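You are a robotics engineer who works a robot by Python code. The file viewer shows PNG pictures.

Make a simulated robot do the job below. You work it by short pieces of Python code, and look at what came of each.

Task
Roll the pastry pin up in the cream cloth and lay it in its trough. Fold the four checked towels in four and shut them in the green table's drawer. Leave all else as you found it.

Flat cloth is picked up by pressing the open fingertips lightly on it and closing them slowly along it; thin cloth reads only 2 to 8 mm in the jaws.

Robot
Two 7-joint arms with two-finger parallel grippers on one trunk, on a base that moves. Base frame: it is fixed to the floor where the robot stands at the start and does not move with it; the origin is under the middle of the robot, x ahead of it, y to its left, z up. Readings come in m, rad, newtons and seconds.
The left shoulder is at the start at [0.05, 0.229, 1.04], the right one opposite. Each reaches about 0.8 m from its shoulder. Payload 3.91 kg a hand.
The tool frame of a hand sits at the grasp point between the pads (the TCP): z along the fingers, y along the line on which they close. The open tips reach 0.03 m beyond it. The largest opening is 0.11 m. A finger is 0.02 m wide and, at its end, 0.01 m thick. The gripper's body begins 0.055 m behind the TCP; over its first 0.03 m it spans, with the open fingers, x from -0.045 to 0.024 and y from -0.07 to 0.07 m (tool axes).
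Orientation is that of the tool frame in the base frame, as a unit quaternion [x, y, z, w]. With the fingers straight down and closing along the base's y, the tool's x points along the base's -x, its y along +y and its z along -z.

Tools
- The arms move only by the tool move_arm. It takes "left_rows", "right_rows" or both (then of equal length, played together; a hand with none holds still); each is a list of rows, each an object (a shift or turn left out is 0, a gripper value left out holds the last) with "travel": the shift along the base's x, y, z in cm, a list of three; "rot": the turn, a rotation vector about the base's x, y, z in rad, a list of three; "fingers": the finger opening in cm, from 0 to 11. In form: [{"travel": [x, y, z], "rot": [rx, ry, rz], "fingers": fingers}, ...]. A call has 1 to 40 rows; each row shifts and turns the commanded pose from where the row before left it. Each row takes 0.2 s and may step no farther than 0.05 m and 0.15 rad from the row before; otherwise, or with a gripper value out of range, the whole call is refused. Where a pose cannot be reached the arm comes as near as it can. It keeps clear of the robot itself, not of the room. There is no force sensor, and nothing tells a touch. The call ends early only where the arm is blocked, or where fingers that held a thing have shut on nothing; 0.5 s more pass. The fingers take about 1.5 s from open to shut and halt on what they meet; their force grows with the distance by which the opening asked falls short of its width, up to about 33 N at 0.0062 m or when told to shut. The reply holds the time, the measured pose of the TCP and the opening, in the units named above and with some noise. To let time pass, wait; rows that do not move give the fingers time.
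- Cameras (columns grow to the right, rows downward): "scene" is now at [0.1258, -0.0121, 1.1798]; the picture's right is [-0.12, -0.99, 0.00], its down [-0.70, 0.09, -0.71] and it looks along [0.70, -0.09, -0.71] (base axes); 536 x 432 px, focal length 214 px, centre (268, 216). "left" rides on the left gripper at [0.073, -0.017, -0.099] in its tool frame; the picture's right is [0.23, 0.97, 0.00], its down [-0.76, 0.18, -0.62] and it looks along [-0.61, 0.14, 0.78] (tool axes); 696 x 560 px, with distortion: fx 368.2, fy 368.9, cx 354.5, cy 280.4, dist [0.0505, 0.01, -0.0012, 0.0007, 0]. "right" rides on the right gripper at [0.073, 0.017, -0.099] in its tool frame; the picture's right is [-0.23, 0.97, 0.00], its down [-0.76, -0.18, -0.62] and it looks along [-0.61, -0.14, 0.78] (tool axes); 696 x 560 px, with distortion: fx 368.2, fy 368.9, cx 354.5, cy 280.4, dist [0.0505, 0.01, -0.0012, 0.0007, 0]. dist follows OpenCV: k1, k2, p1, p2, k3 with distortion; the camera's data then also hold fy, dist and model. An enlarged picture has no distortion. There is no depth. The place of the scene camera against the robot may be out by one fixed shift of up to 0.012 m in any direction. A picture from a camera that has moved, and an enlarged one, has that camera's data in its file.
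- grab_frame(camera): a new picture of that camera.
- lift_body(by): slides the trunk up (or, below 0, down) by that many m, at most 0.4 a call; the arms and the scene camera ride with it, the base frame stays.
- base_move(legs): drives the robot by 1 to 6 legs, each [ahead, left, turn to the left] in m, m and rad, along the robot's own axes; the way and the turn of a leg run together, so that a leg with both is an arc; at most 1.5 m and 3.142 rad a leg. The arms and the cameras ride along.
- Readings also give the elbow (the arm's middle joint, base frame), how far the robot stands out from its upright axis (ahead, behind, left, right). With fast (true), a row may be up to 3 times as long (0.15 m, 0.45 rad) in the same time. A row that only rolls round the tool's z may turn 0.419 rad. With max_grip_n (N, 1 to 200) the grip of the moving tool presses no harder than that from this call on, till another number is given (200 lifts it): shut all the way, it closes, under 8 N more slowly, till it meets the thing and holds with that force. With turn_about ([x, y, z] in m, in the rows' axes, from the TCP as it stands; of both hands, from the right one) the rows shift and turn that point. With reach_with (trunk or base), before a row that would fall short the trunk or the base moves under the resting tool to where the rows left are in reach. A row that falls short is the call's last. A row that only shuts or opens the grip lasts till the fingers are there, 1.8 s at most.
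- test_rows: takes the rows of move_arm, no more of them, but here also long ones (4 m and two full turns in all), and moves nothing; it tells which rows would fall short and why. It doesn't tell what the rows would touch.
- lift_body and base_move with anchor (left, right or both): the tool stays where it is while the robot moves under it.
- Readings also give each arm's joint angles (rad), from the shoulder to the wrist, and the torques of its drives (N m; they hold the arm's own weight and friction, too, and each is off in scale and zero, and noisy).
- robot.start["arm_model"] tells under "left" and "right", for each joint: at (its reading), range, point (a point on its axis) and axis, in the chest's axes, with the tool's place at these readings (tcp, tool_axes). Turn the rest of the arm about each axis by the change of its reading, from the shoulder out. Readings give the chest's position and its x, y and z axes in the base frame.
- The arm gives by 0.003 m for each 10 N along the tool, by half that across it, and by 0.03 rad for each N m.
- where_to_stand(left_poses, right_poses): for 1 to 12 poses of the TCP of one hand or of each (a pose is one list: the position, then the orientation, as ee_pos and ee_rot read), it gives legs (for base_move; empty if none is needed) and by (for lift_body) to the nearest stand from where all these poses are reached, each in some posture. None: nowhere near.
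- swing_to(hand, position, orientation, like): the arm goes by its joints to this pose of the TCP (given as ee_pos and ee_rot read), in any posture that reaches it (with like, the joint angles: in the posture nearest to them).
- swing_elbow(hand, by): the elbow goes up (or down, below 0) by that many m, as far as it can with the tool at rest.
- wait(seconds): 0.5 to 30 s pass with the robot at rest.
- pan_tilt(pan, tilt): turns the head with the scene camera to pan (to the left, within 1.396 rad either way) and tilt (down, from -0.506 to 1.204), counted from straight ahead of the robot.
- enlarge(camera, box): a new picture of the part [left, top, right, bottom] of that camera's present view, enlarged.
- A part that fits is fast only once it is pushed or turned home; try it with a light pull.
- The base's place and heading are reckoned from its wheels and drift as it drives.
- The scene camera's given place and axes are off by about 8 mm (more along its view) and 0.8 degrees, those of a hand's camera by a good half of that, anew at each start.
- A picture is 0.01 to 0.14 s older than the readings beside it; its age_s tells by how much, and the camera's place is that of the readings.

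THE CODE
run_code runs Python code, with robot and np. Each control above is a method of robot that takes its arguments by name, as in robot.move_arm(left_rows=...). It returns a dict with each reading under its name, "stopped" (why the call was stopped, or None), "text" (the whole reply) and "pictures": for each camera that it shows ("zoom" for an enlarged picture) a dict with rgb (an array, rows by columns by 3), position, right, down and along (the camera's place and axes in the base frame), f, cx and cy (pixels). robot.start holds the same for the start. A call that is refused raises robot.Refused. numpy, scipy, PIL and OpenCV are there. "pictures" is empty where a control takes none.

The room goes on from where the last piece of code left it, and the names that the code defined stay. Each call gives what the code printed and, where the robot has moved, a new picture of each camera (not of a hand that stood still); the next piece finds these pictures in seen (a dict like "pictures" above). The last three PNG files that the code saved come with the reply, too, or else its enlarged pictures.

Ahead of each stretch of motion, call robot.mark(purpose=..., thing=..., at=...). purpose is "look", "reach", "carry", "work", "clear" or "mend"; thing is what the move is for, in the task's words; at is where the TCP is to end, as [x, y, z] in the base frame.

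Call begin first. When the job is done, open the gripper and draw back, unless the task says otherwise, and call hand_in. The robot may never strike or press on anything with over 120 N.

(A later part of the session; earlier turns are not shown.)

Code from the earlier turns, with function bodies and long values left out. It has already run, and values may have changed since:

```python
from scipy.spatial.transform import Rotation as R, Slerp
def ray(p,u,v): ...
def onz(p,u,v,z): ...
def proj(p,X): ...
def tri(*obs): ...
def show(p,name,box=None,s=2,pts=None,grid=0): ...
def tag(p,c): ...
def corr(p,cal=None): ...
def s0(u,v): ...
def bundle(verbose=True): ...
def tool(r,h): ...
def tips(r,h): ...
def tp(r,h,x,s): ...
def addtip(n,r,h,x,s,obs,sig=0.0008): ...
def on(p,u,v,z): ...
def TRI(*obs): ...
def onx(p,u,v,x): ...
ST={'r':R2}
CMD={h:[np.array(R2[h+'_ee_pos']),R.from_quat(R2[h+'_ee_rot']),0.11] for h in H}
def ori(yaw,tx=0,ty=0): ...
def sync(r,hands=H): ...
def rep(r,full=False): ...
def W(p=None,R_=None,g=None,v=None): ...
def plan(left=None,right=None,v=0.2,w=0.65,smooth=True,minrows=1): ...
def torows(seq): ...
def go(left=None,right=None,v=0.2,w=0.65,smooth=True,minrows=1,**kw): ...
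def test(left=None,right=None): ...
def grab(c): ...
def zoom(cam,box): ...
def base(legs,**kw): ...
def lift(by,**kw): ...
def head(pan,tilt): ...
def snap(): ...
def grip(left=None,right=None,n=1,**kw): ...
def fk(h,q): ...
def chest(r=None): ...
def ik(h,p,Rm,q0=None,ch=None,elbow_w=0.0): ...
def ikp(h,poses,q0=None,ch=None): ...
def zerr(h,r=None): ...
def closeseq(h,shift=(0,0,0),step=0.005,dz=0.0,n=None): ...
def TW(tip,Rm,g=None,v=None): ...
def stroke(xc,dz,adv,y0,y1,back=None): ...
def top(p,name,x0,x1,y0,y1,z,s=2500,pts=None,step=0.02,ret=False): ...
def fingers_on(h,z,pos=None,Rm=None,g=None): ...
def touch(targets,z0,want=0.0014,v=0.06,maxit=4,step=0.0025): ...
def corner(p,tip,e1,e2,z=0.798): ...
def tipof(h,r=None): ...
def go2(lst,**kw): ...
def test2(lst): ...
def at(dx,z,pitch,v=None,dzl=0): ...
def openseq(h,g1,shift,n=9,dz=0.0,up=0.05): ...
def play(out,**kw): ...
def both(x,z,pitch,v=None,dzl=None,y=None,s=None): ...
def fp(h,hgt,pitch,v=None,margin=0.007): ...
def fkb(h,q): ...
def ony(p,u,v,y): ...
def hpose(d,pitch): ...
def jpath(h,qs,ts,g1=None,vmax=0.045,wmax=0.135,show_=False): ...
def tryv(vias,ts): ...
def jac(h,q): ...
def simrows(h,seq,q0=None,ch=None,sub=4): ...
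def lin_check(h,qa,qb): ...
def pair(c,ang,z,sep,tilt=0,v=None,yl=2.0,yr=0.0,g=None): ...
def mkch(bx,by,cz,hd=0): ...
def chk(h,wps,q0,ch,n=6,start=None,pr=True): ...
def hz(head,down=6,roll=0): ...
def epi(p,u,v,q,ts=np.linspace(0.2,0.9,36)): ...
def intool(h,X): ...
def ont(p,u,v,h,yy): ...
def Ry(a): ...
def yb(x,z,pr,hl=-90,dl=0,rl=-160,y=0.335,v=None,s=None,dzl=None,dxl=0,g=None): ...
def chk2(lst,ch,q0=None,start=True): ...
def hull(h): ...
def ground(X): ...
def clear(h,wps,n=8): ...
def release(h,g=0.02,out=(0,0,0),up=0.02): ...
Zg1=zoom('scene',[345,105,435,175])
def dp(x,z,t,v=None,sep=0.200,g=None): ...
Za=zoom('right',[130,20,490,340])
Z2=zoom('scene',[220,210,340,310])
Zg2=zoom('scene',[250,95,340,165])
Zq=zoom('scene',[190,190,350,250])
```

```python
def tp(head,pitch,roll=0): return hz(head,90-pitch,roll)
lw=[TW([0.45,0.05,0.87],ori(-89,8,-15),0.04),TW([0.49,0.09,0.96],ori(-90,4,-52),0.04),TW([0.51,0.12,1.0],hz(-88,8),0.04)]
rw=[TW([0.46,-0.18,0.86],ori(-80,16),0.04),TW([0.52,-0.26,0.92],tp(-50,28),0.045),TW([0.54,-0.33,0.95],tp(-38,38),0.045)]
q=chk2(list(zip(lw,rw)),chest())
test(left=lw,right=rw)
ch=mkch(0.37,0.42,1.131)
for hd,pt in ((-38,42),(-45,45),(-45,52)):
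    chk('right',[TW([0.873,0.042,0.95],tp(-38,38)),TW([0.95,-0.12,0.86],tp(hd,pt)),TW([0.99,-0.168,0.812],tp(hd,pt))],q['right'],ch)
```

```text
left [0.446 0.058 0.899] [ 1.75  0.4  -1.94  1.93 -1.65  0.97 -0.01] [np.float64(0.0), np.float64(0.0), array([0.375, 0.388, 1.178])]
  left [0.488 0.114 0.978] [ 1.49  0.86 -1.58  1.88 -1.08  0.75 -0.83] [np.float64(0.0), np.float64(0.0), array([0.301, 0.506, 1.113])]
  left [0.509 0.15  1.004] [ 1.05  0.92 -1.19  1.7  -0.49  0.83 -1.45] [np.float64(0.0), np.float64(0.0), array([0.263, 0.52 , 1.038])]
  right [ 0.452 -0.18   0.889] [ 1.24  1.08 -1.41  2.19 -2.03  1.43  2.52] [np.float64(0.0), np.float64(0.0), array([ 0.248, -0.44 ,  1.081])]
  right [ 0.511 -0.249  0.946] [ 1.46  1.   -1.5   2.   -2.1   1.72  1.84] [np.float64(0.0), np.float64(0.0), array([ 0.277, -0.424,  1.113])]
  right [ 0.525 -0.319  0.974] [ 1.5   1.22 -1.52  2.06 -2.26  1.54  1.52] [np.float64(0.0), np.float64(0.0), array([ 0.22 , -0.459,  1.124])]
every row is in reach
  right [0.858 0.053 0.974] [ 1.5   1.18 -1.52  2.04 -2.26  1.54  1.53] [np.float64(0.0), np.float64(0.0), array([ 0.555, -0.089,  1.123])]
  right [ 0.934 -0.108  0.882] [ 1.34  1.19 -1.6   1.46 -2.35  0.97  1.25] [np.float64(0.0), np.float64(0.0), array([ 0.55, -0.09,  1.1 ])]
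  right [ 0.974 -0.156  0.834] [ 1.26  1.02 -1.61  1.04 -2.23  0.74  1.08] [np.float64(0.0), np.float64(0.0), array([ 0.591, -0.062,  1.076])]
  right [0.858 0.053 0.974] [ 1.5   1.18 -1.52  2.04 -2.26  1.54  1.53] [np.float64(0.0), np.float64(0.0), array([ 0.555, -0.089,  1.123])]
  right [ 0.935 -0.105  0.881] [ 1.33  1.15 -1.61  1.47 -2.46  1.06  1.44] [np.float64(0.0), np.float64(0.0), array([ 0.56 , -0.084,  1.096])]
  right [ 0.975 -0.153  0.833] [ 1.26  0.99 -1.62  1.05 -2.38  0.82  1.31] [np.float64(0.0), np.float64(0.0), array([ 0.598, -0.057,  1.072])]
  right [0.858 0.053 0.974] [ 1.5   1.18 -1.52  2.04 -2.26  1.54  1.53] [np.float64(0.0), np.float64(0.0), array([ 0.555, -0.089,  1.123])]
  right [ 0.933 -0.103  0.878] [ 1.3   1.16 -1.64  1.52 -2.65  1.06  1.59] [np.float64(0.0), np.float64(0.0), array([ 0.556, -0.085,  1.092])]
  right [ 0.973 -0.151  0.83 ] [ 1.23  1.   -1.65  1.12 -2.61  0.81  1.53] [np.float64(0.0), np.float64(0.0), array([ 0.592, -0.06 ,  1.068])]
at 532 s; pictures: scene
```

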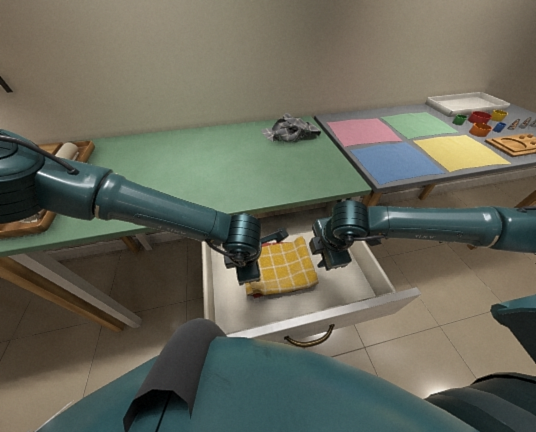

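```python
robot.mark(purpose='reach',thing='grey checked towel',at=[0.975,-0.155,0.835])
go(left=lw,right=rw,v=0.25,w=0.7)
Zdr=zoom('scene',[220,210,340,310]); show(Zdr,'z2.png',s=1.6,grid=50)
base([[0,0.375,-0.009],[0.295,0,0]])
Zg3=zoom('scene',[370,110,490,200]); show(Zg3,'a.png',s=1.8,grid=50)
```

```text
t 536.0 stopped=None base=[0.0374, 0.0481, 0.009] chest z 1.132
 left [0.5089 0.1495 1.0047] err [-0.1 -0.2  0.5] mm, 0.006 rad, grip 0.0394, q [1.06, 0.93, -1.2, 1.71, -0.49, 0.82, -1.45]
 right [ 0.5253 -0.3182  0.9736] err [-0.1  0.4 -0. ] mm, 0.004 rad, grip 0.0451, q [1.48, 1.22, -1.49, 2.06, -2.26, 1.54, 1.52]
 ! left joints allow a turn about the tool's z of: [1.92, -5.236] | right joints allow a turn about the tool's z of: [1.571, -4.712]
t 541.6 stopped=None base=[0.3318, 0.4264, 0.005] chest z 1.132
 left [0.7986 0.5242 1.0045] err [0. 0. 0.] mm, 0.000 rad, grip 0.0394, q [1.06, 0.93, -1.2, 1.71, -0.49, 0.82, -1.45]
 right [0.8138 0.0566 0.9738] err [0. 0. 0.] mm, 0.000 rad, grip 0.0451, q [1.48, 1.22, -1.49, 2.06, -2.26, 1.54, 1.52]
at 542 s; pictures: scene, right, left, z2.png, a.png
```

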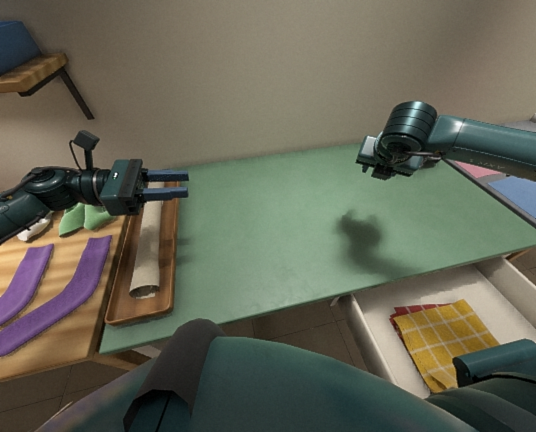

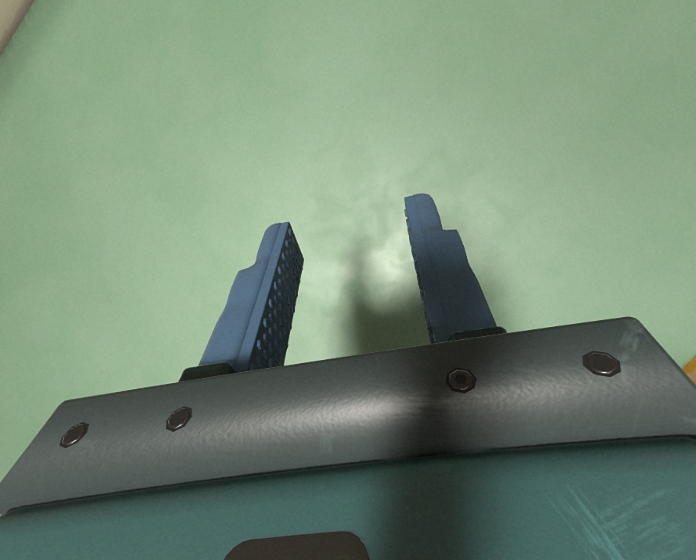

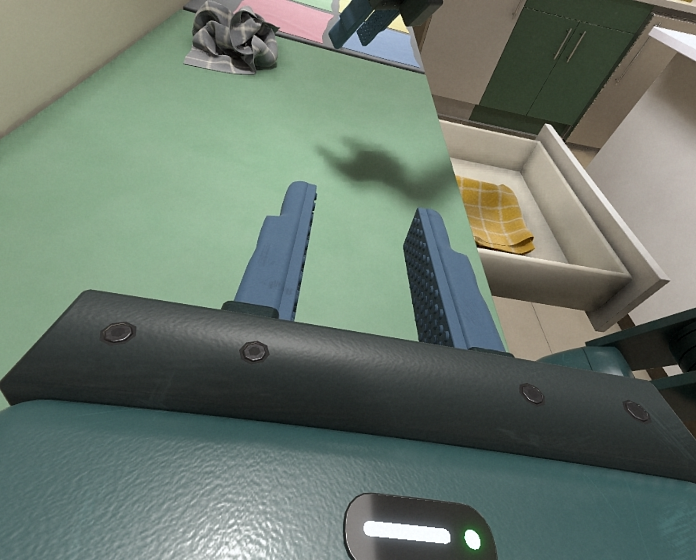

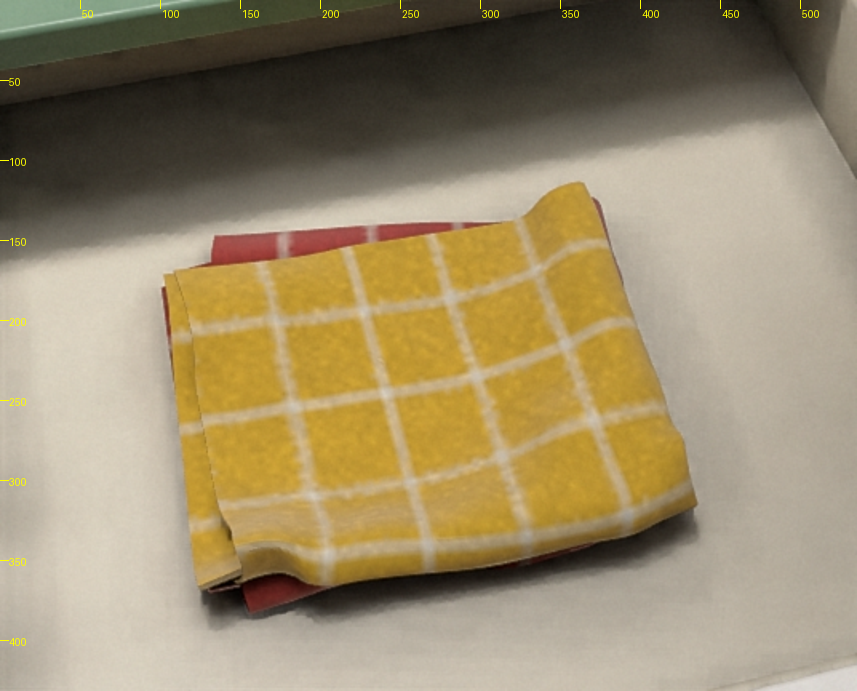

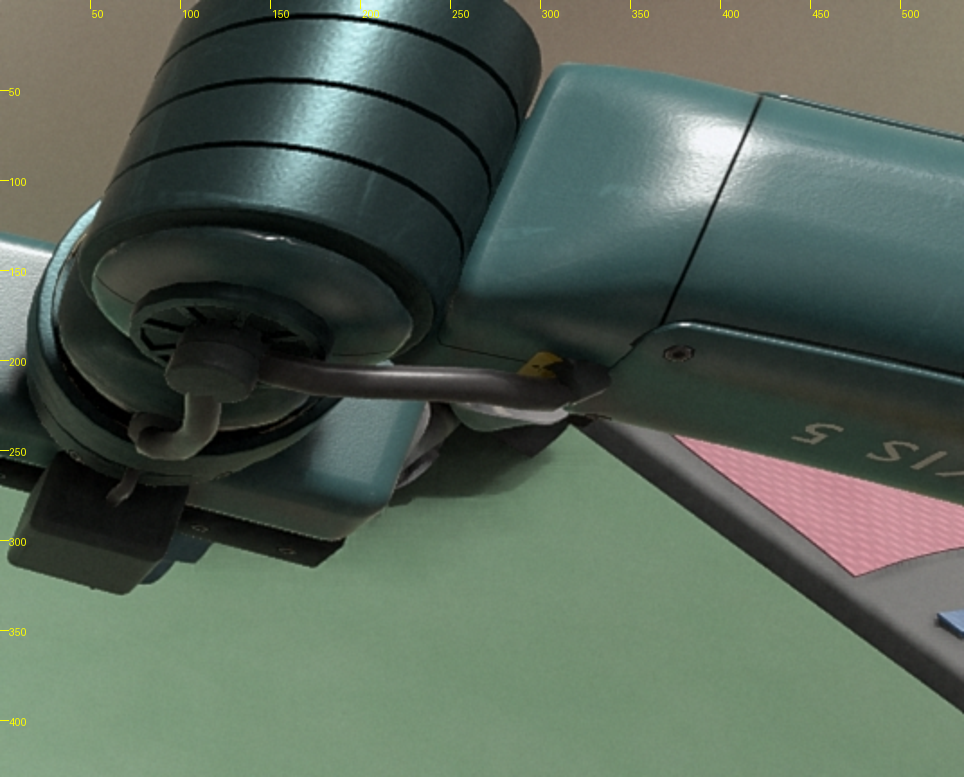

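```python
Zl=zoom('left',[170,0,300,100]); show(Zl,'b.png',s=1.3,grid=50)
RG=tp(-42,42)
go(right=[TW([0.90,-0.07,0.90],tp(-40,40),0.045),TW([0.95,-0.125,0.86],RG,0.045)],v=0.2)
Zr=zoom('right',[200,0,560,280]); show(Zr,'a.png',s=1.3,grid=50)
```

```text
t 543.7 stopped=None base=[0.328, 0.4284, 0.007] chest z 1.131
 left [0.7993 0.5242 1.0047] err [0.7 0.  0.2] mm, 0.000 rad, grip 0.0394, q [1.06, 0.93, -1.2, 1.71, -0.49, 0.82, -1.45]
 right [ 0.9354 -0.1116  0.8821] err [ 0.3 -0.  -0.2] mm, 0.004 rad, grip 0.0451, q [1.34, 1.05, -1.56, 1.21, -2.3, 0.97, 1.2]
 ! right joints allow a turn about the tool's z of: [1.92, -4.363]
at 544 s; pictures: scene, right, b.png, a.png
```

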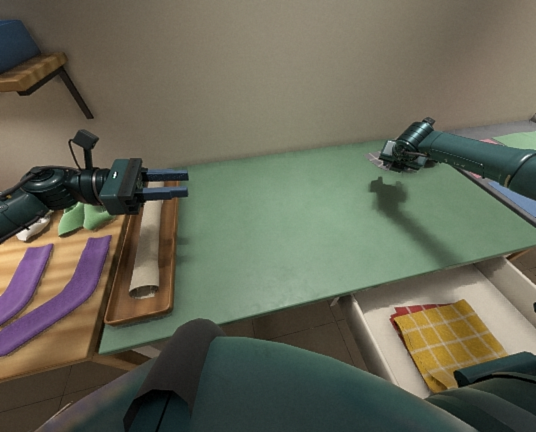

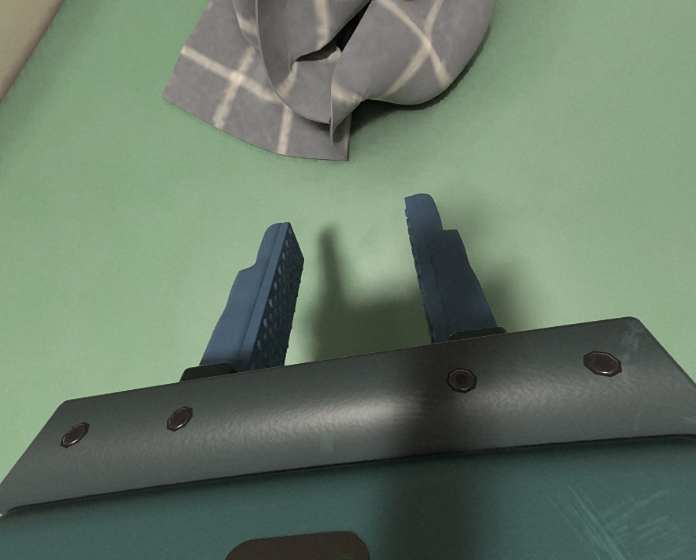

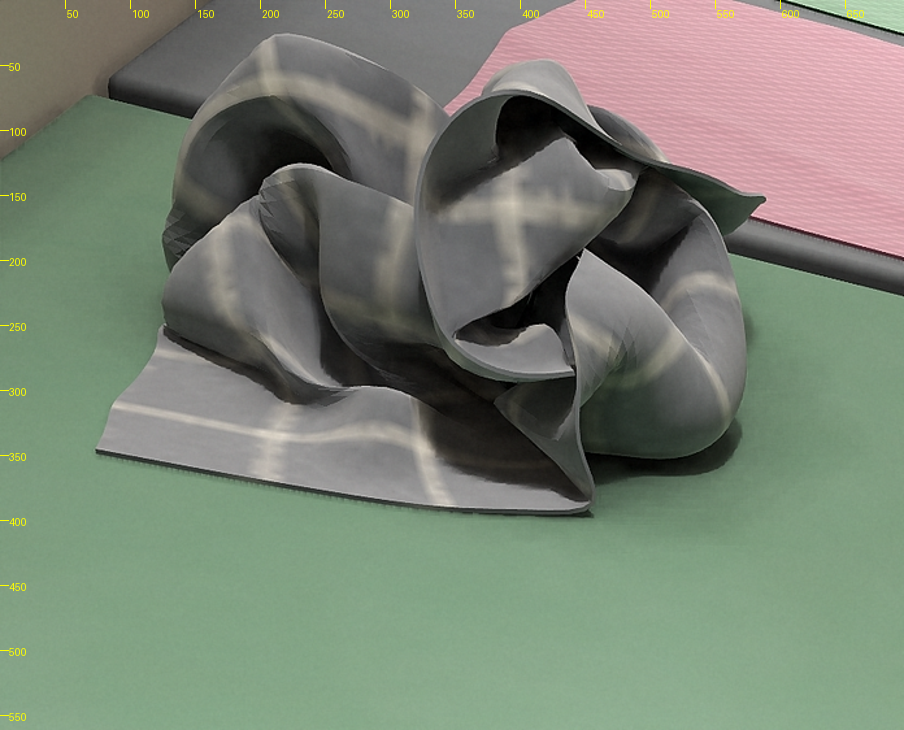

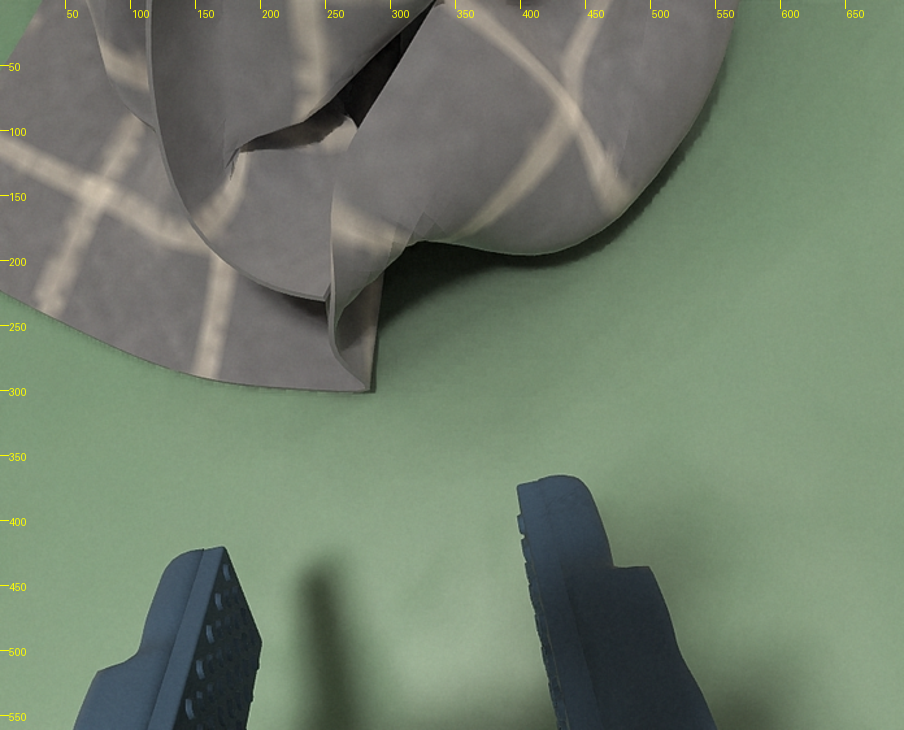

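```python
A0=TRI((Zr,286,300),(Zl,455,393)); print(A0,on(Zr,287,301,0.798))
print(TRI((Zr,255,165),(Zl,437,240)),TRI((Zr,275,100),(Zl,447,193)),TRI((Zr,250,229),(Zl,440,287)))
print(on(Zr,294,205,0.798))
for X in (on(Zr,287,301,0.798),on(Zr,294,205,0.798),TRI((Zr,250,229),(Zl,440,287))[0],TRI((Zr,255,165),(Zl,437,240))[0]): print(intool('right',X).round(4))
```

```text
(array([ 0.9982, -0.161 ,  0.792 ]), [0.003, 0.003]) [ 0.99231312 -0.15988107  0.798     ]
(array([ 1.0096, -0.1751,  0.8353]), [0.0029, 0.0029]) (array([ 1.009 , -0.186 ,  0.8472]), [0.003, 0.003]) (array([ 1.0056, -0.1642,  0.8244]), [0.0027, 0.0027])
[ 1.00870515 -0.18395314  0.798     ]
[-0.0008 -0.0024  0.0827]
[0.0202 0.0045 0.1017]
[ 0.0264 -0.0081  0.0717]
[ 0.0413 -0.0026  0.0704]
at 544 s; pictures: none, as the robot has not moved
```

```python
go(right=[TW([0.985,-0.156,0.822],RG,0.034),TW([1.008,-0.177,0.8105],RG,0.032,v=0.05)],v=0.1)
Zr=zoom('right',[200,60,560,340]); show(Zr,'a.png',s=1.3,grid=50)
grip(right=0)
if ST['r']['right_grip_width']>0.001:
    robot.mark(purpose='work',thing='grey checked towel, lift to hang it out',at=[0.85,0.1,1.2])
    go(right=[TW([1.008,-0.18,0.87],RG),TW([0.99,-0.16,1.03],tp(-36,42))],v=0.15)
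Z2=zoom('scene',[330,40,510,220]); show(Z2,'z2.png',s=1.6)
```

```text
t 545.9 stopped=None base=[0.328, 0.4284, 0.007] chest z 1.131
 left [0.7993 0.5241 1.0046] err [ 0.7 -0.1  0.1] mm, 0.002 rad, grip 0.0394, q [1.06, 0.93, -1.2, 1.71, -0.49, 0.82, -1.45]
 right [ 0.9937 -0.1629  0.8324] err [ 0.6  0.7 -0.4] mm, 0.003 rad, grip 0.0321, q [1.26, 0.63, -1.46, 0.3, -2.0, 0.66, 0.65]
 ! right joints allow a turn about the tool's z of: [2.269, -3.665]
t 547.1 stopped=None base=[0.328, 0.4284, 0.007] chest z 1.131
 left [0.7993 0.5241 1.0046] err [ 0.7 -0.1  0.1] mm, 0.003 rad, grip 0.0394, q [1.06, 0.93, -1.2, 1.71, -0.49, 0.82, -1.45]
 right [ 0.9938 -0.163   0.8327] err [ 0.7  0.6 -0.1] mm, 0.003 rad, grip 0.0024, q [1.26, 0.63, -1.47, 0.3, -2.0, 0.66, 0.65]
 ! right joints allow a turn about the tool's z of: [2.269, -3.665]
t 549.5 stopped=None base=[0.328, 0.4284, 0.007] chest z 1.131
 left [0.7994 0.524  1.0046] err [ 0.8 -0.2  0.1] mm, 0.003 rad, grip 0.0394, q [1.06, 0.93, -1.2, 1.71, -0.49, 0.82, -1.45]
 right [ 0.9744 -0.1478  1.0521] err [ 0.6  0.4 -0.2] mm, 0.004 rad, grip 0.0024, q [1.64, 0.96, -1.45, 0.91, -2.08, 1.13, 0.65]
 ! right joints allow a turn about the tool's z of: [2.443, -3.665]
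at 550 s; pictures: scene, right, a.png, z2.png
```

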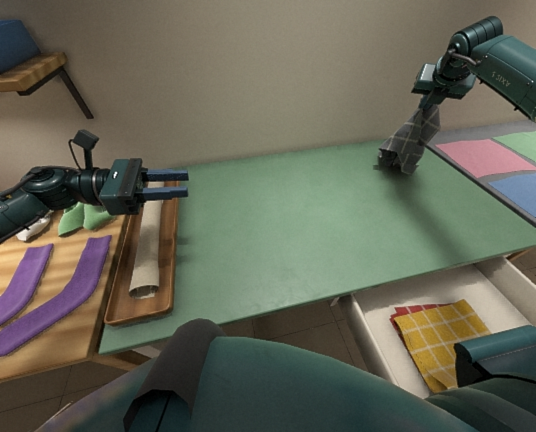

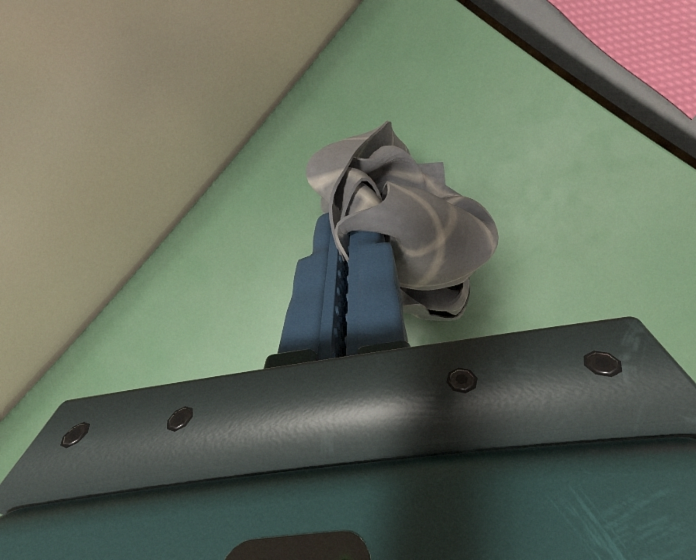

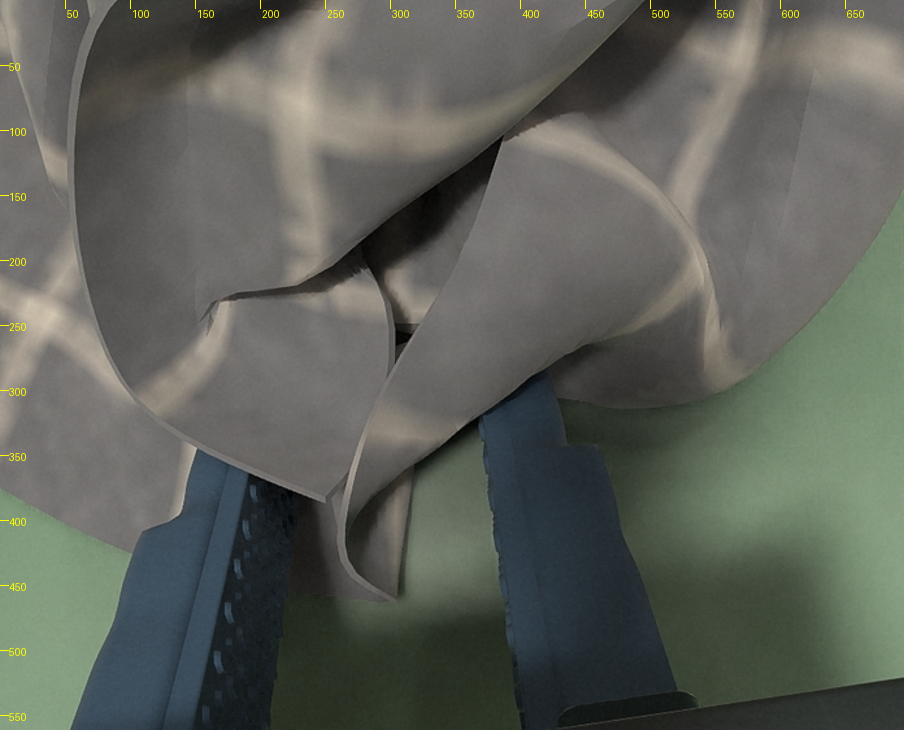

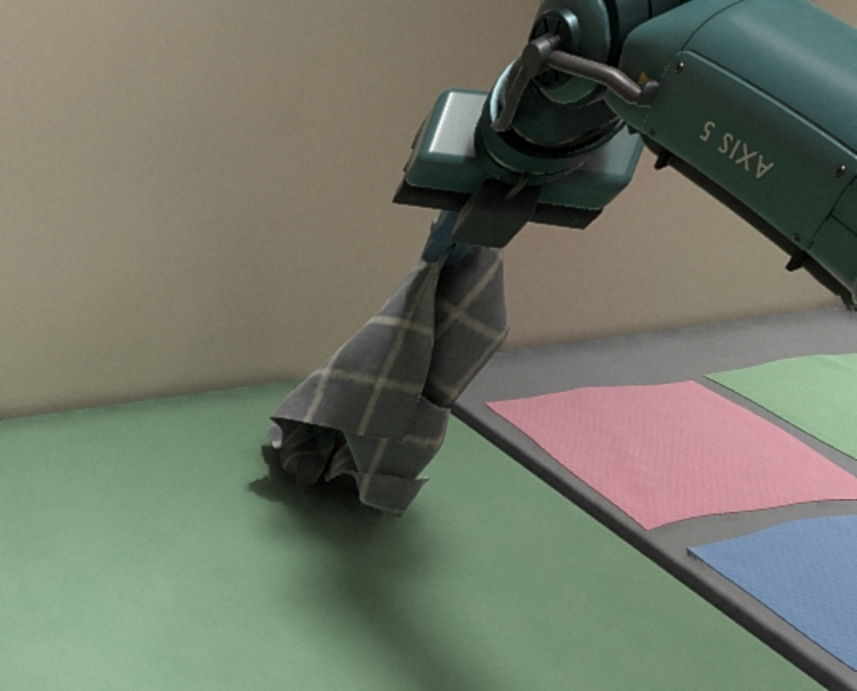

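```python
rw=[TW([0.92,0.03,1.16],tp(-22,38)),TW([0.83,0.27,1.20],tp(0,30))]
chk('right',rw,ST['r']['right_joint angles'],chest(),start=dict(p=CMD['right'][0],R=CMD['right'][1]))
go(right=rw,v=0.25)
Z2=zoom('scene',[200,20,400,260]); show(Z2,'z2.png',s=2)
```

```text
right [0.903 0.037 1.184] [ 1.89  0.98 -1.36  1.49 -1.95  1.62  0.81] [np.float64(0.0), np.float64(0.0), array([ 0.561, -0.046,  1.193])]
  right [0.815 0.27  1.226] [ 1.99  0.64 -1.26  1.7  -1.62  1.83  1.04] [np.float64(0.0), np.float64(0.0), array([0.616, 0.03 , 1.243])]
t 553.2 stopped=None base=[0.328, 0.4284, 0.007] chest z 1.132
 left [0.7994 0.5241 1.0044] err [ 0.8 -0.1 -0.1] mm, 0.002 rad, grip 0.0394, q [1.06, 0.93, -1.2, 1.71, -0.49, 0.82, -1.45]
 right [0.8148 0.2705 1.2254] err [-0.2  0.5 -0.6] mm, 0.004 rad, grip 0.0024, q [2.03, 0.65, -1.31, 1.7, -1.6, 1.8, 1.04]
 ! right joints allow a turn about the tool's z of: [1.92, -4.014]
at 554 s; pictures: scene, right, z2.png
```

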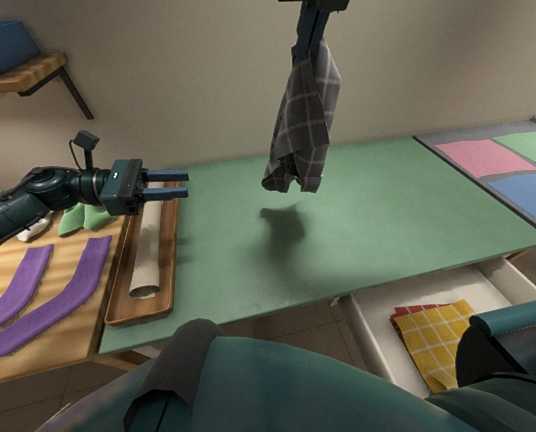

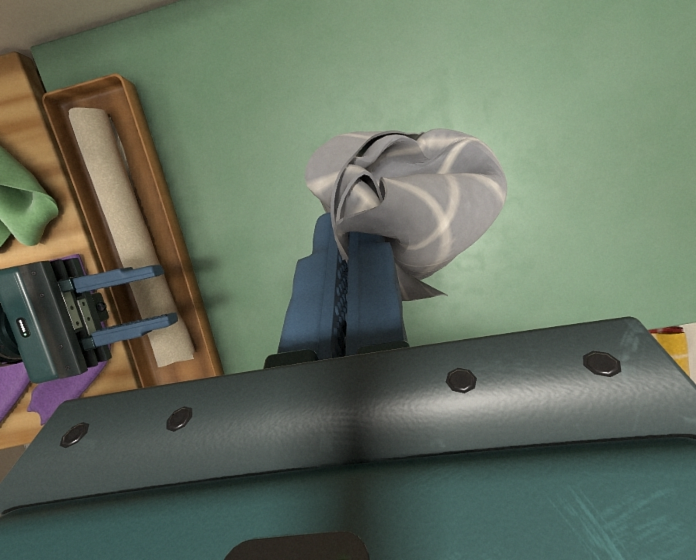

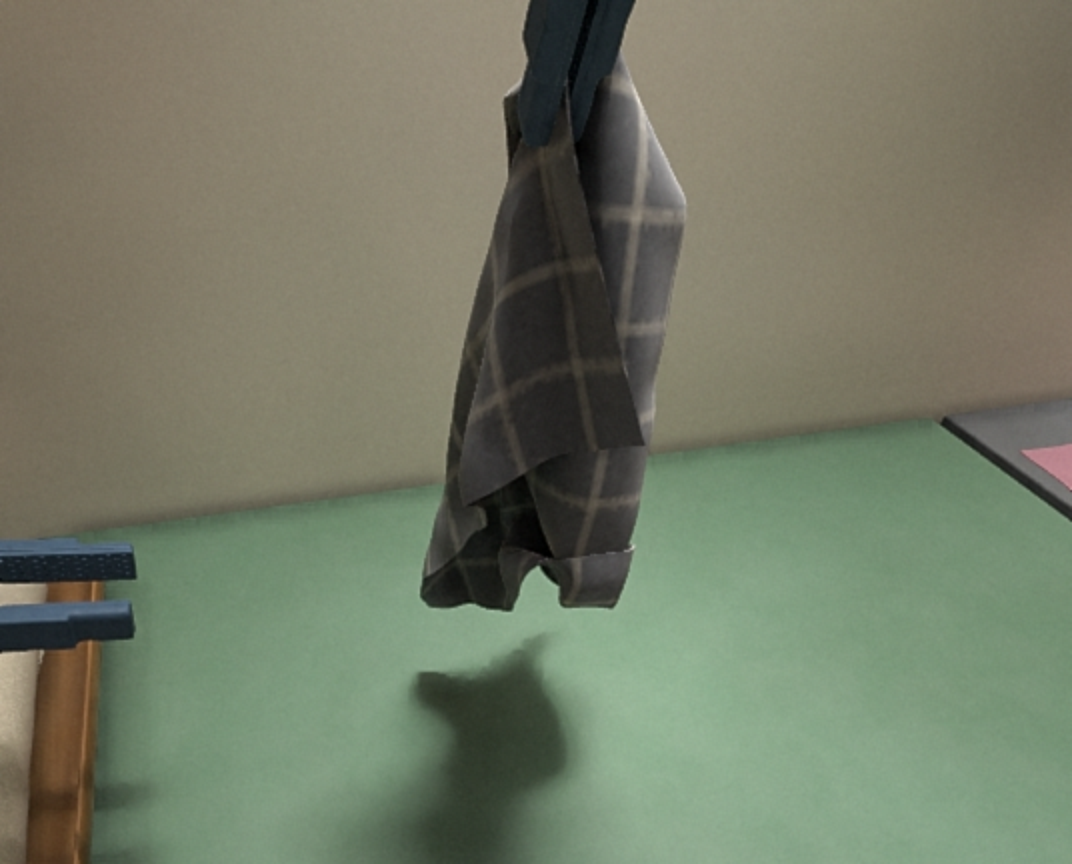

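```python
Zs=zoom('scene',[255,90,345,180]); Zr=zoom('right',[370,230,480,320]); show(Zs,'a.png',s=1.8,grid=50); show(Zr,'b.png',s=1.3,grid=50)
print(TRI((Z2,322,223),(grab('right'),447,295)))
```

```text
(array([0.7703, 0.223 , 1.0728]), [0.0001, 0.0001])
at 558 s; pictures: a.png, b.png
```

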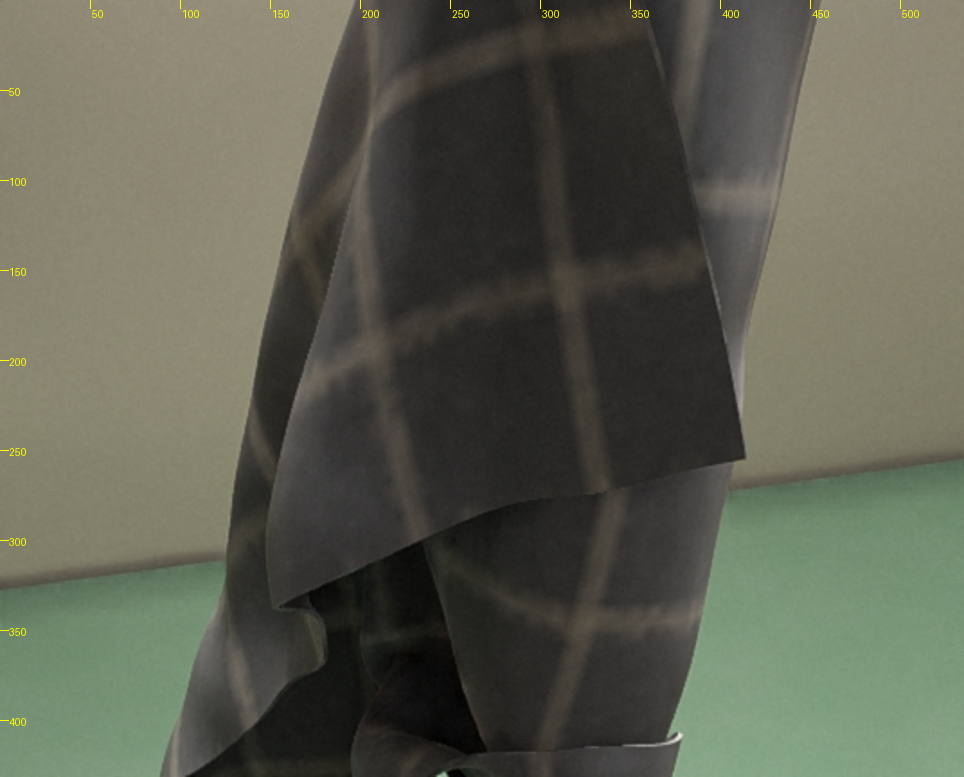

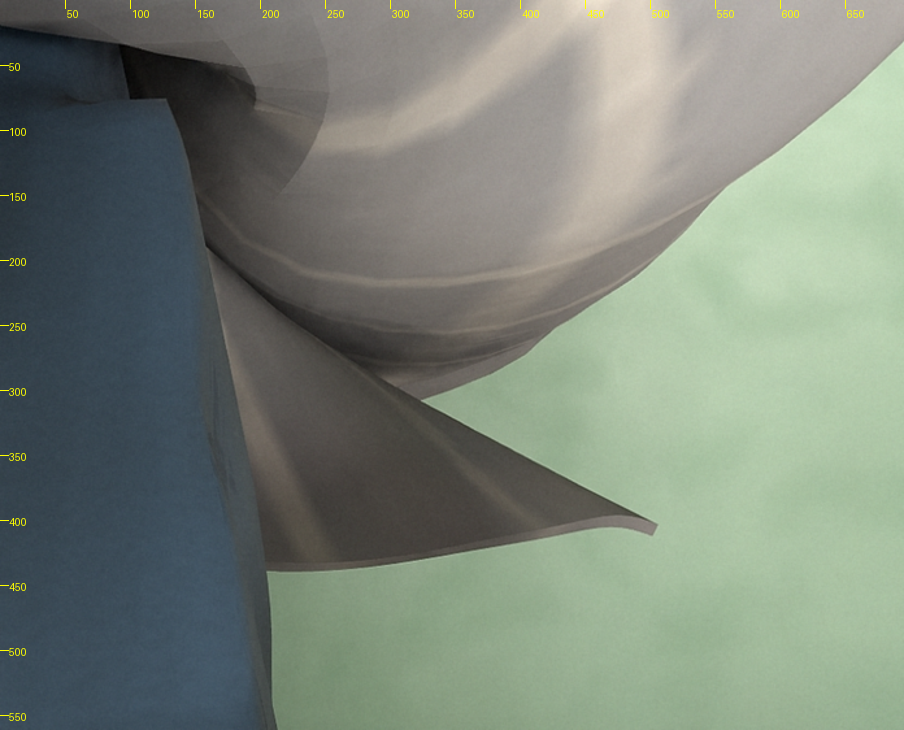

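```python
ch=mkch(0.2,0.43,1.277)
for yy,z,yw,tx,ty in ((-0.12,1.15,-108,8,-12),(-0.16,1.15,-115,8,-12),(-0.10,1.18,-110,12,-8)):
    print(yy,z,yw,tx,ty,end=''); chk('right',[TW([0.2+0.502,0.43-0.158,1.345],tp(0,30)),TW([0.2+0.55,0.43+yy,z],ori(yw,tx,ty))],ST['r']['right_joint angles'],ch)
for yy,hd,dn in ((-0.05,-65,5),(-0.05,-68,15),(-0.05,-60,-10),(-0.08,-70,0)):
    Rm=hz(hd,dn); f=Rm.apply([0,0,1]); c=np.array([0.2+0.52,0.43+yy,1.02])
    print(yy,hd,dn); chk('left',[TW([0.2+0.472,0.43+0.066,1.145],hz(-88,8)),TW(c-0.08*f,Rm),TW(c+0.028*f,Rm)],ST['r']['left_joint angles'],ch)
```

```text
-0.12 1.15 -108 8 -12  right [0.687 0.272 1.371] [ 2.03  0.64 -1.31  1.69 -1.6   1.79  1.04] [np.float64(0.0), np.float64(0.0), array([0.481, 0.03 , 1.396])]
  right [0.746 0.316 1.179] [ 1.7   0.35 -1.49  1.35 -1.71  1.82  2.85] [np.float64(0.0), np.float64(0.0), array([0.546, 0.115, 1.317])]
-0.16 1.15 -115 8 -12  right [0.687 0.272 1.371] [ 2.03  0.64 -1.31  1.69 -1.6   1.79  1.04] [np.float64(0.0), np.float64(0.0), array([0.481, 0.03 , 1.396])]
  right [0.746 0.276 1.179] [ 1.69  0.45 -1.48  1.41 -1.73  1.82  2.92] [np.float64(0.0), np.float64(0.0), array([0.535, 0.083, 1.314])]
-0.1 1.18 -110 12 -8  right [0.687 0.272 1.371] [ 2.03  0.64 -1.31  1.69 -1.6   1.79  1.04] [np.float64(0.0), np.float64(0.0), array([0.481, 0.03 , 1.396])]
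  right [0.744 0.334 1.209] [ 1.74  0.35 -1.45  1.38 -1.7   1.79  2.93] [np.float64(0.0), np.float64(0.0), array([0.544, 0.114, 1.33 ])]
-0.05 -65 5
  left [0.671 0.526 1.149] [ 1.05  0.94 -1.2   1.71 -0.48  0.82 -1.46] [np.float64(0.0), np.float64(0.0), array([0.427, 0.897, 1.185])]
  left [0.674 0.479 1.03 ] [ 0.63  0.8  -1.1   1.78 -0.52  0.26 -1.74] [np.float64(0.0), np.float64(0.0), array([0.392, 0.868, 1.096])]
  left [0.719 0.382 1.02 ] [ 0.79  0.48 -1.24  1.52 -0.56  0.18 -1.7 ] [np.float64(0.0), np.float64(0.0), array([0.455, 0.787, 1.082])]
-0.05 -68 15
  left [0.671 0.526 1.149] [ 1.05  0.94 -1.2   1.71 -0.48  0.82 -1.46] [np.float64(0.0), np.float64(0.0), array([0.427, 0.897, 1.185])]
  left [0.68  0.479 1.048] [ 1.03  0.87 -1.47  1.83 -0.7   0.2  -1.33] [np.float64(0.0), np.float64(0.0), array([0.436, 0.883, 1.168])]
  left [0.719 0.382 1.021] [ 1.08  0.53 -1.55  1.55 -0.72  0.12 -1.31] [np.float64(0.0), np.float64(0.0), array([0.495, 0.798, 1.146])]
-0.05 -60 -10
  left [0.671 0.526 1.149] [ 1.05  0.94 -1.2   1.71 -0.48  0.82 -1.46] [np.float64(0.0), np.float64(0.0), array([0.427, 0.897, 1.185])]
  left [0.666 0.474 1.001] [ 0.26  0.55 -0.76  1.63 -0.34  0.48 -2.21] [np.float64(0.0), np.float64(0.0), array([0.333, 0.81 , 1.019])]
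  left [0.719 0.382 1.02 ] [ 0.48  0.31 -0.87  1.42 -0.39  0.37 -2.18] [np.float64(0.0), np.float64(0.0), array([0.399, 0.739, 1.016])]
-0.08 -70 0
  left [0.671 0.526 1.149] [ 1.05  0.94 -1.2   1.71 -0.48  0.82 -1.46] [np.float64(0.0), np.float64(0.0), array([0.427, 0.897, 1.185])]
  left [0.682 0.453 1.02 ] [ 0.59  0.66 -1.04  1.62 -0.46  0.43 -1.87] [np.float64(0.0), np.float64(0.0), array([0.401, 0.835, 1.07 ])]
  left [0.719 0.352 1.02 ] [ 0.73  0.36 -1.14  1.38 -0.51  0.35 -1.85] [np.float64(0.0), np.float64(0.0), array([0.454, 0.751, 1.062])]
at 558 s; pictures: none, as the robot has not moved
```

```python
ch=mkch(0.2,0.43,1.277)
for xx,yy,z,yw in ((0.60,0.0,1.15,-35),(0.58,-0.03,1.15,-50)):
    print(xx,yy,z,yw); chk('right',[TW([0.2+0.502,0.43-0.158,1.345],tp(0,30)),TW([0.2+xx,0.43+yy,z],tp(yw,30))],ST['r']['right_joint angles'],ch)
    c=np.array([0.2+xx,0.43+yy,z])+R.from_rotvec([0,0,np.radians(yw)]).apply([-0.06,-0.047,-0.127])
    for dh,dn in ((0,27),(-12,35)):
        Rm=hz(53+yw+dh,dn); f=Rm.apply([0,0,1])
        chk('left',[TW([0.2+0.472,0.43+0.066,1.145],hz(-88,8)),TW([0.66,0.47,1.07],ori(-45,20,-20)),TW(c-0.08*f,Rm),TW(c+0.028*f,Rm)],ST['r']['left_joint angles'],ch)
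```

```text
0.6 0.0 1.15 -35
  right [0.687 0.272 1.371] [ 2.03  0.64 -1.31  1.69 -1.6   1.79  1.04] [np.float64(0.0), np.float64(0.0), array([0.481, 0.03 , 1.396])]
  right [0.788 0.439 1.176] [ 1.73 -0.05 -1.62  1.05 -1.92  1.67  1.67] [np.float64(0.0), np.float64(0.0), array([0.555, 0.236, 1.326])]
  left [0.671 0.526 1.149] [ 1.05  0.94 -1.2   1.71 -0.48  0.82 -1.46] [np.float64(0.0), np.float64(0.0), array([0.427, 0.897, 1.185])]
  left [0.65  0.48  1.096] [ 1.76  0.64 -1.83  2.03 -1.82  0.98  0.71] [np.float64(0.0), np.float64(0.0), array([0.507, 0.828, 1.32 ])]
  left [0.631 0.396 1.073] [ 1.56 -0.1  -1.95  1.84 -2.51  1.96  2.26] [np.float64(0.0), np.float64(0.0), array([0.557, 0.61 , 1.267])]
  left [0.722 0.425 1.024] [ 1.52 -0.01 -2.06  1.6  -2.62  1.65  2.18] [np.float64(0.0), np.float64(0.0), array([0.559, 0.638, 1.252])]
  left [0.671 0.526 1.149] [ 1.05  0.94 -1.2   1.71 -0.48  0.82 -1.46] [np.float64(0.0), np.float64(0.0), array([0.427, 0.897, 1.185])]
  left [0.65  0.48  1.096] [ 1.76  0.64 -1.83  2.03 -1.82  0.98  0.71] [np.float64(0.0), np.float64(0.0), array([0.507, 0.828, 1.32 ])]
  left [0.634 0.416 1.086] [ 1.54  0.14 -1.83  2.03 -2.57  1.8   2.02] [np.float64(0.0), np.float64(0.0), array([0.559, 0.682, 1.262])]
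  left [0.722 0.426 1.024] [ 1.47  0.16 -1.92  1.72 -2.69  1.48  1.93] [np.float64(0.0), np.float64(0.0), array([0.557, 0.691, 1.238])]
0.58 -0.03 1.15 -50
  right [0.687 0.272 1.371] [ 2.03  0.64 -1.31  1.69 -1.6   1.79  1.04] [np.float64(0.0), np.float64(0.0), array([0.481, 0.03 , 1.396])]
  right [0.77  0.411 1.176] [ 1.74 -0.02 -1.62  1.08 -1.89  1.79  1.91] [np.float64(0.0), np.float64(0.0), array([0.555, 0.226, 1.328])]
  left [0.671 0.526 1.149] [ 1.05  0.94 -1.2   1.71 -0.48  0.82 -1.46] [np.float64(0.0), np.float64(0.0), array([0.427, 0.897, 1.185])]
  left [0.65  0.48  1.096] [ 1.76  0.64 -1.83  2.03 -1.82  0.98  0.71] [np.float64(0.0), np.float64(0.0), array([0.507, 0.828, 1.32 ])]
  left [0.608 0.411 1.073] [ 1.44  0.09 -1.89  2.09 -2.81  1.92  2.04] [np.float64(0.0), np.float64(0.0), array([0.557, 0.669, 1.23 ])]
  left [0.704 0.416 1.024] [ 1.5   0.11 -2.05  1.78 -2.81  1.54  2.07] [np.float64(0.0), np.float64(0.0), array([0.559, 0.674, 1.246])]
  left [0.671 0.526 1.149] [ 1.05  0.94 -1.2   1.71 -0.48  0.82 -1.46] [np.float64(0.0), np.float64(0.0), array([0.427, 0.897, 1.185])]
  left [0.65  0.48  1.096] [ 1.76  0.64 -1.83  2.03 -1.82  0.98  0.71] [np.float64(0.0), np.float64(0.0), array([0.507, 0.828, 1.32 ])]
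  left [0.616 0.43  1.086] [ 1.51  0.31 -1.83  2.22 -2.72  1.64  1.84] [np.float64(0.0), np.float64(0.0), array([0.55 , 0.736, 1.253])]
  left [0.704 0.416 1.024] [ 1.43  0.28 -1.9   1.85 -2.81  1.32  1.78] [np.float64(0.0), np.float64(0.0), array([0.549, 0.726, 1.228])]
at 558 s; pictures: none, as the robot has not moved
```

```python
robot.mark(purpose='work',thing='grey checked towel, present its corner to the left hand',at=[0.788,0.439,1.176])
base([[-0.128,0.004,-0.007]])
lift(0.145)
print(tipof('left'),tipof('right'))
rw=[TW([0.75,0.33,1.27],tp(-12,30)),TW([0.80,0.43,1.15],tp(-35,30))]
lw=[TW([0.66,0.53,1.11],ori(-68,12,-50),0.04),TW([0.64,0.52,1.08],ori(-30,28,-12),0.04)]
test(left=lw,right=rw)
go(left=lw,right=rw,v=0.15,w=0.6)
Zs=zoom('scene',[150,110,310,260]); Zr=zoom('right',[330,180,530,360]); show(Zs,'a.png',s=1.8,grid=50); show(Zr,'b.png',s=1.3,grid=50)
```

```text
t 560.2 stopped=None base=[0.2017, 0.4296, 0.0] chest z 1.132
 left [0.6709 0.5253 1.0043] err [0. 0. 0.] mm, 0.000 rad, grip 0.0394, q [1.06, 0.93, -1.2, 1.71, -0.49, 0.82, -1.45]
 right [0.6853 0.2712 1.2253] err [0. 0. 0.] mm, 0.000 rad, grip 0.0024, q [2.03, 0.65, -1.31, 1.7, -1.6, 1.8, 1.04]
t 562.9 stopped=None base=[0.2012, 0.4297, 0.0] chest z 1.277
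 left [0.6708 0.5249 1.1487] err [0. 0. 0.] mm, 0.000 rad, grip 0.0394, q [1.06, 0.92, -1.2, 1.71, -0.49, 0.82, -1.45]
 right [0.6848 0.2708 1.3694] err [0. 0. 0.] mm, 0.000 rad, grip 0.0024, q [2.02, 0.65, -1.31, 1.7, -1.6, 1.8, 1.04]
[0.67160573 0.4952091  1.14448084] [0.69975731 0.2706376  1.34339515]
every row is in reach
t 567.7 stopped=None base=[0.2012, 0.4297, 0.0] chest z 1.276
 left [0.6256 0.5264 1.1063] err [-0.4  0.4  0.4] mm, 0.003 rad, grip 0.0394, q [1.78, 0.74, -1.82, 2.23, -2.01, 1.16, 1.09]
 right [0.7876 0.4391 1.1776] err [-0.1  0.5  1.6] mm, 0.004 rad, grip 0.0024, q [1.74, -0.04, -1.62, 1.05, -1.92, 1.67, 1.67]
 ! left joints allow a turn about the tool's z of: [4.363, -2.618] | right joints allow a turn about the tool's z of: [1.396, -4.712]
at 569 s; pictures: scene, right, left, a.png, b.png
```

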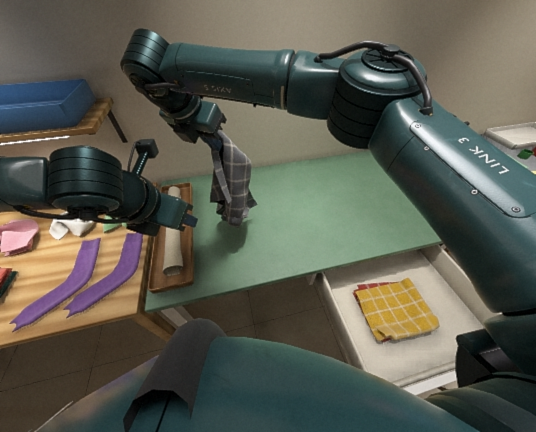

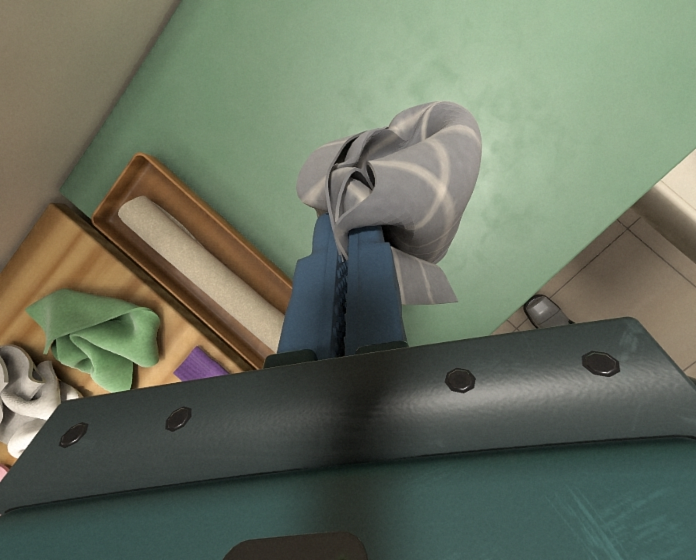

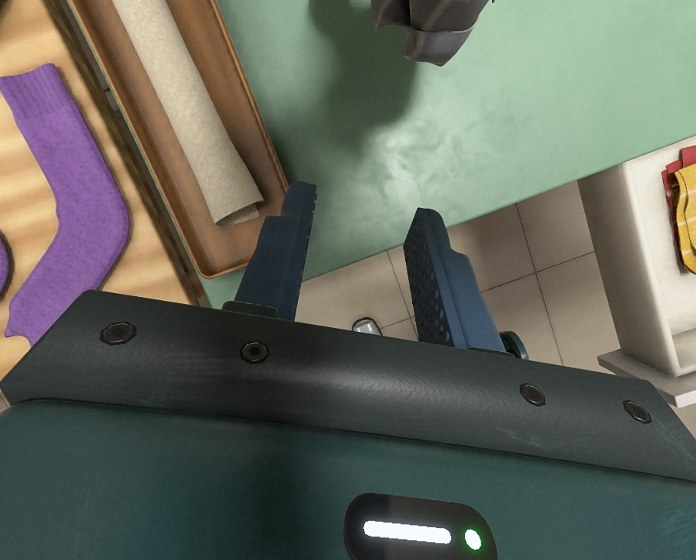

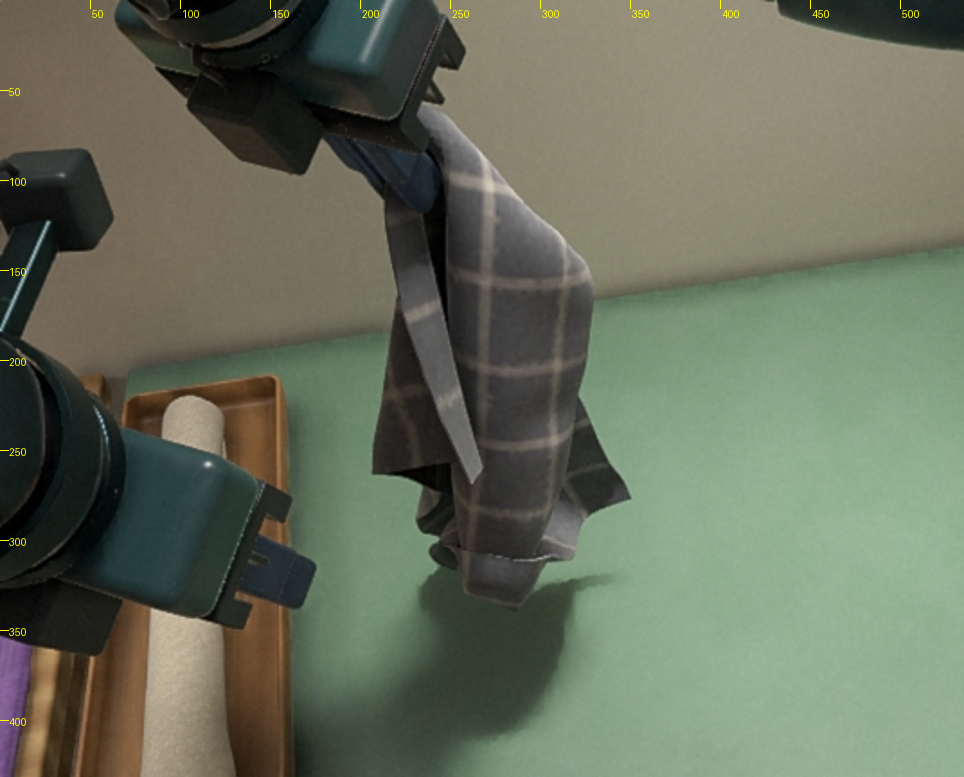

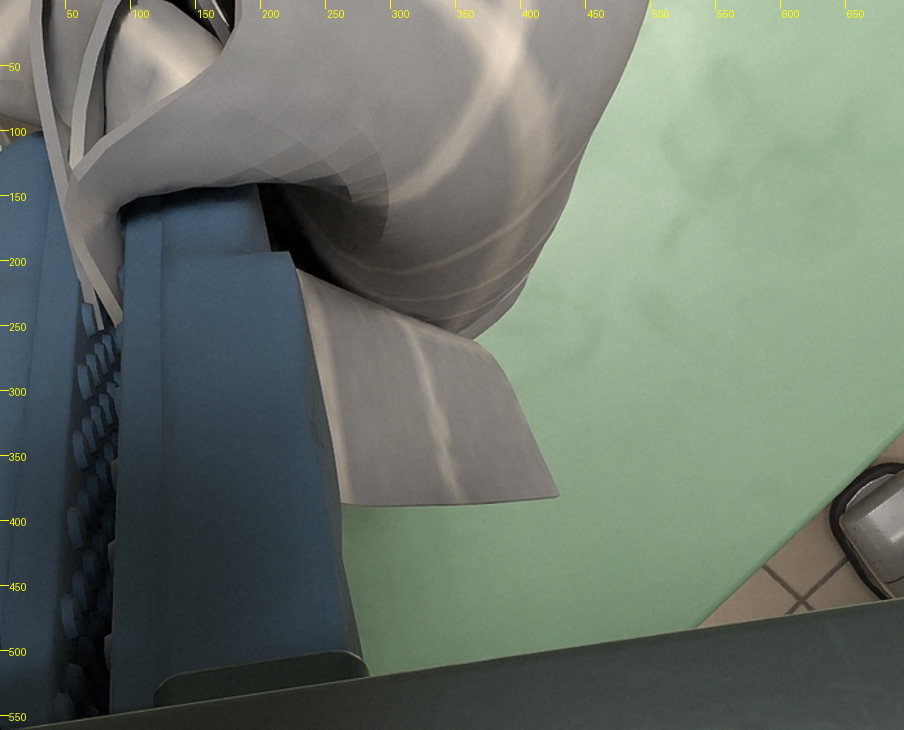

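```python
C=TRI((Zs,263,268),(Zr,430,381)); l1=TRI((Zs,243,228),(Zr,349,387)); l2=TRI((Zs,225,177),(Zr,262,386)); s1=TRI((Zs,267.5,258),(Zr,380,272)); q1=TRI((Zs,254,220),(Zr,312,248))
for n,a in zip('C l1 l2 s1 q1'.split(),(C,l1,l2,s1,q1)): print(n,a,np.linalg.norm(a[0]-C[0]).round(4))
el=(l1[0]-C[0]); el/=np.linalg.norm(el); es=(s1[0]-C[0]); es/=np.linalg.norm(es); es2=q1[0]-l1[0]; es2/=np.linalg.norm(es2)
print(el.round(2),es.round(2),es2.round(2),el@es,np.degrees(np.arctan2(es[1],es[0])))
```

```text
C (array([0.7179, 0.4268, 1.0298]), [0.0009, 0.0009]) 0.0
l1 (array([0.7371, 0.4381, 1.0625]), [0.0011, 0.0011]) 0.0396
l2 (array([0.7565, 0.445 , 1.1037]), [0.0015, 0.0015]) 0.0853
s1 (array([0.7424, 0.4197, 1.0182]), [0.0036, 0.0036]) 0.028
q1 (array([0.7615, 0.4261, 1.0496]), [0.0038, 0.0038]) 0.0479
[0.49 0.29 0.83] [ 0.87 -0.25 -0.41] [ 0.81 -0.4  -0.43] 0.009785677107705223 -16.161372506720436
at 569 s; pictures: none, as the robot has not moved
```

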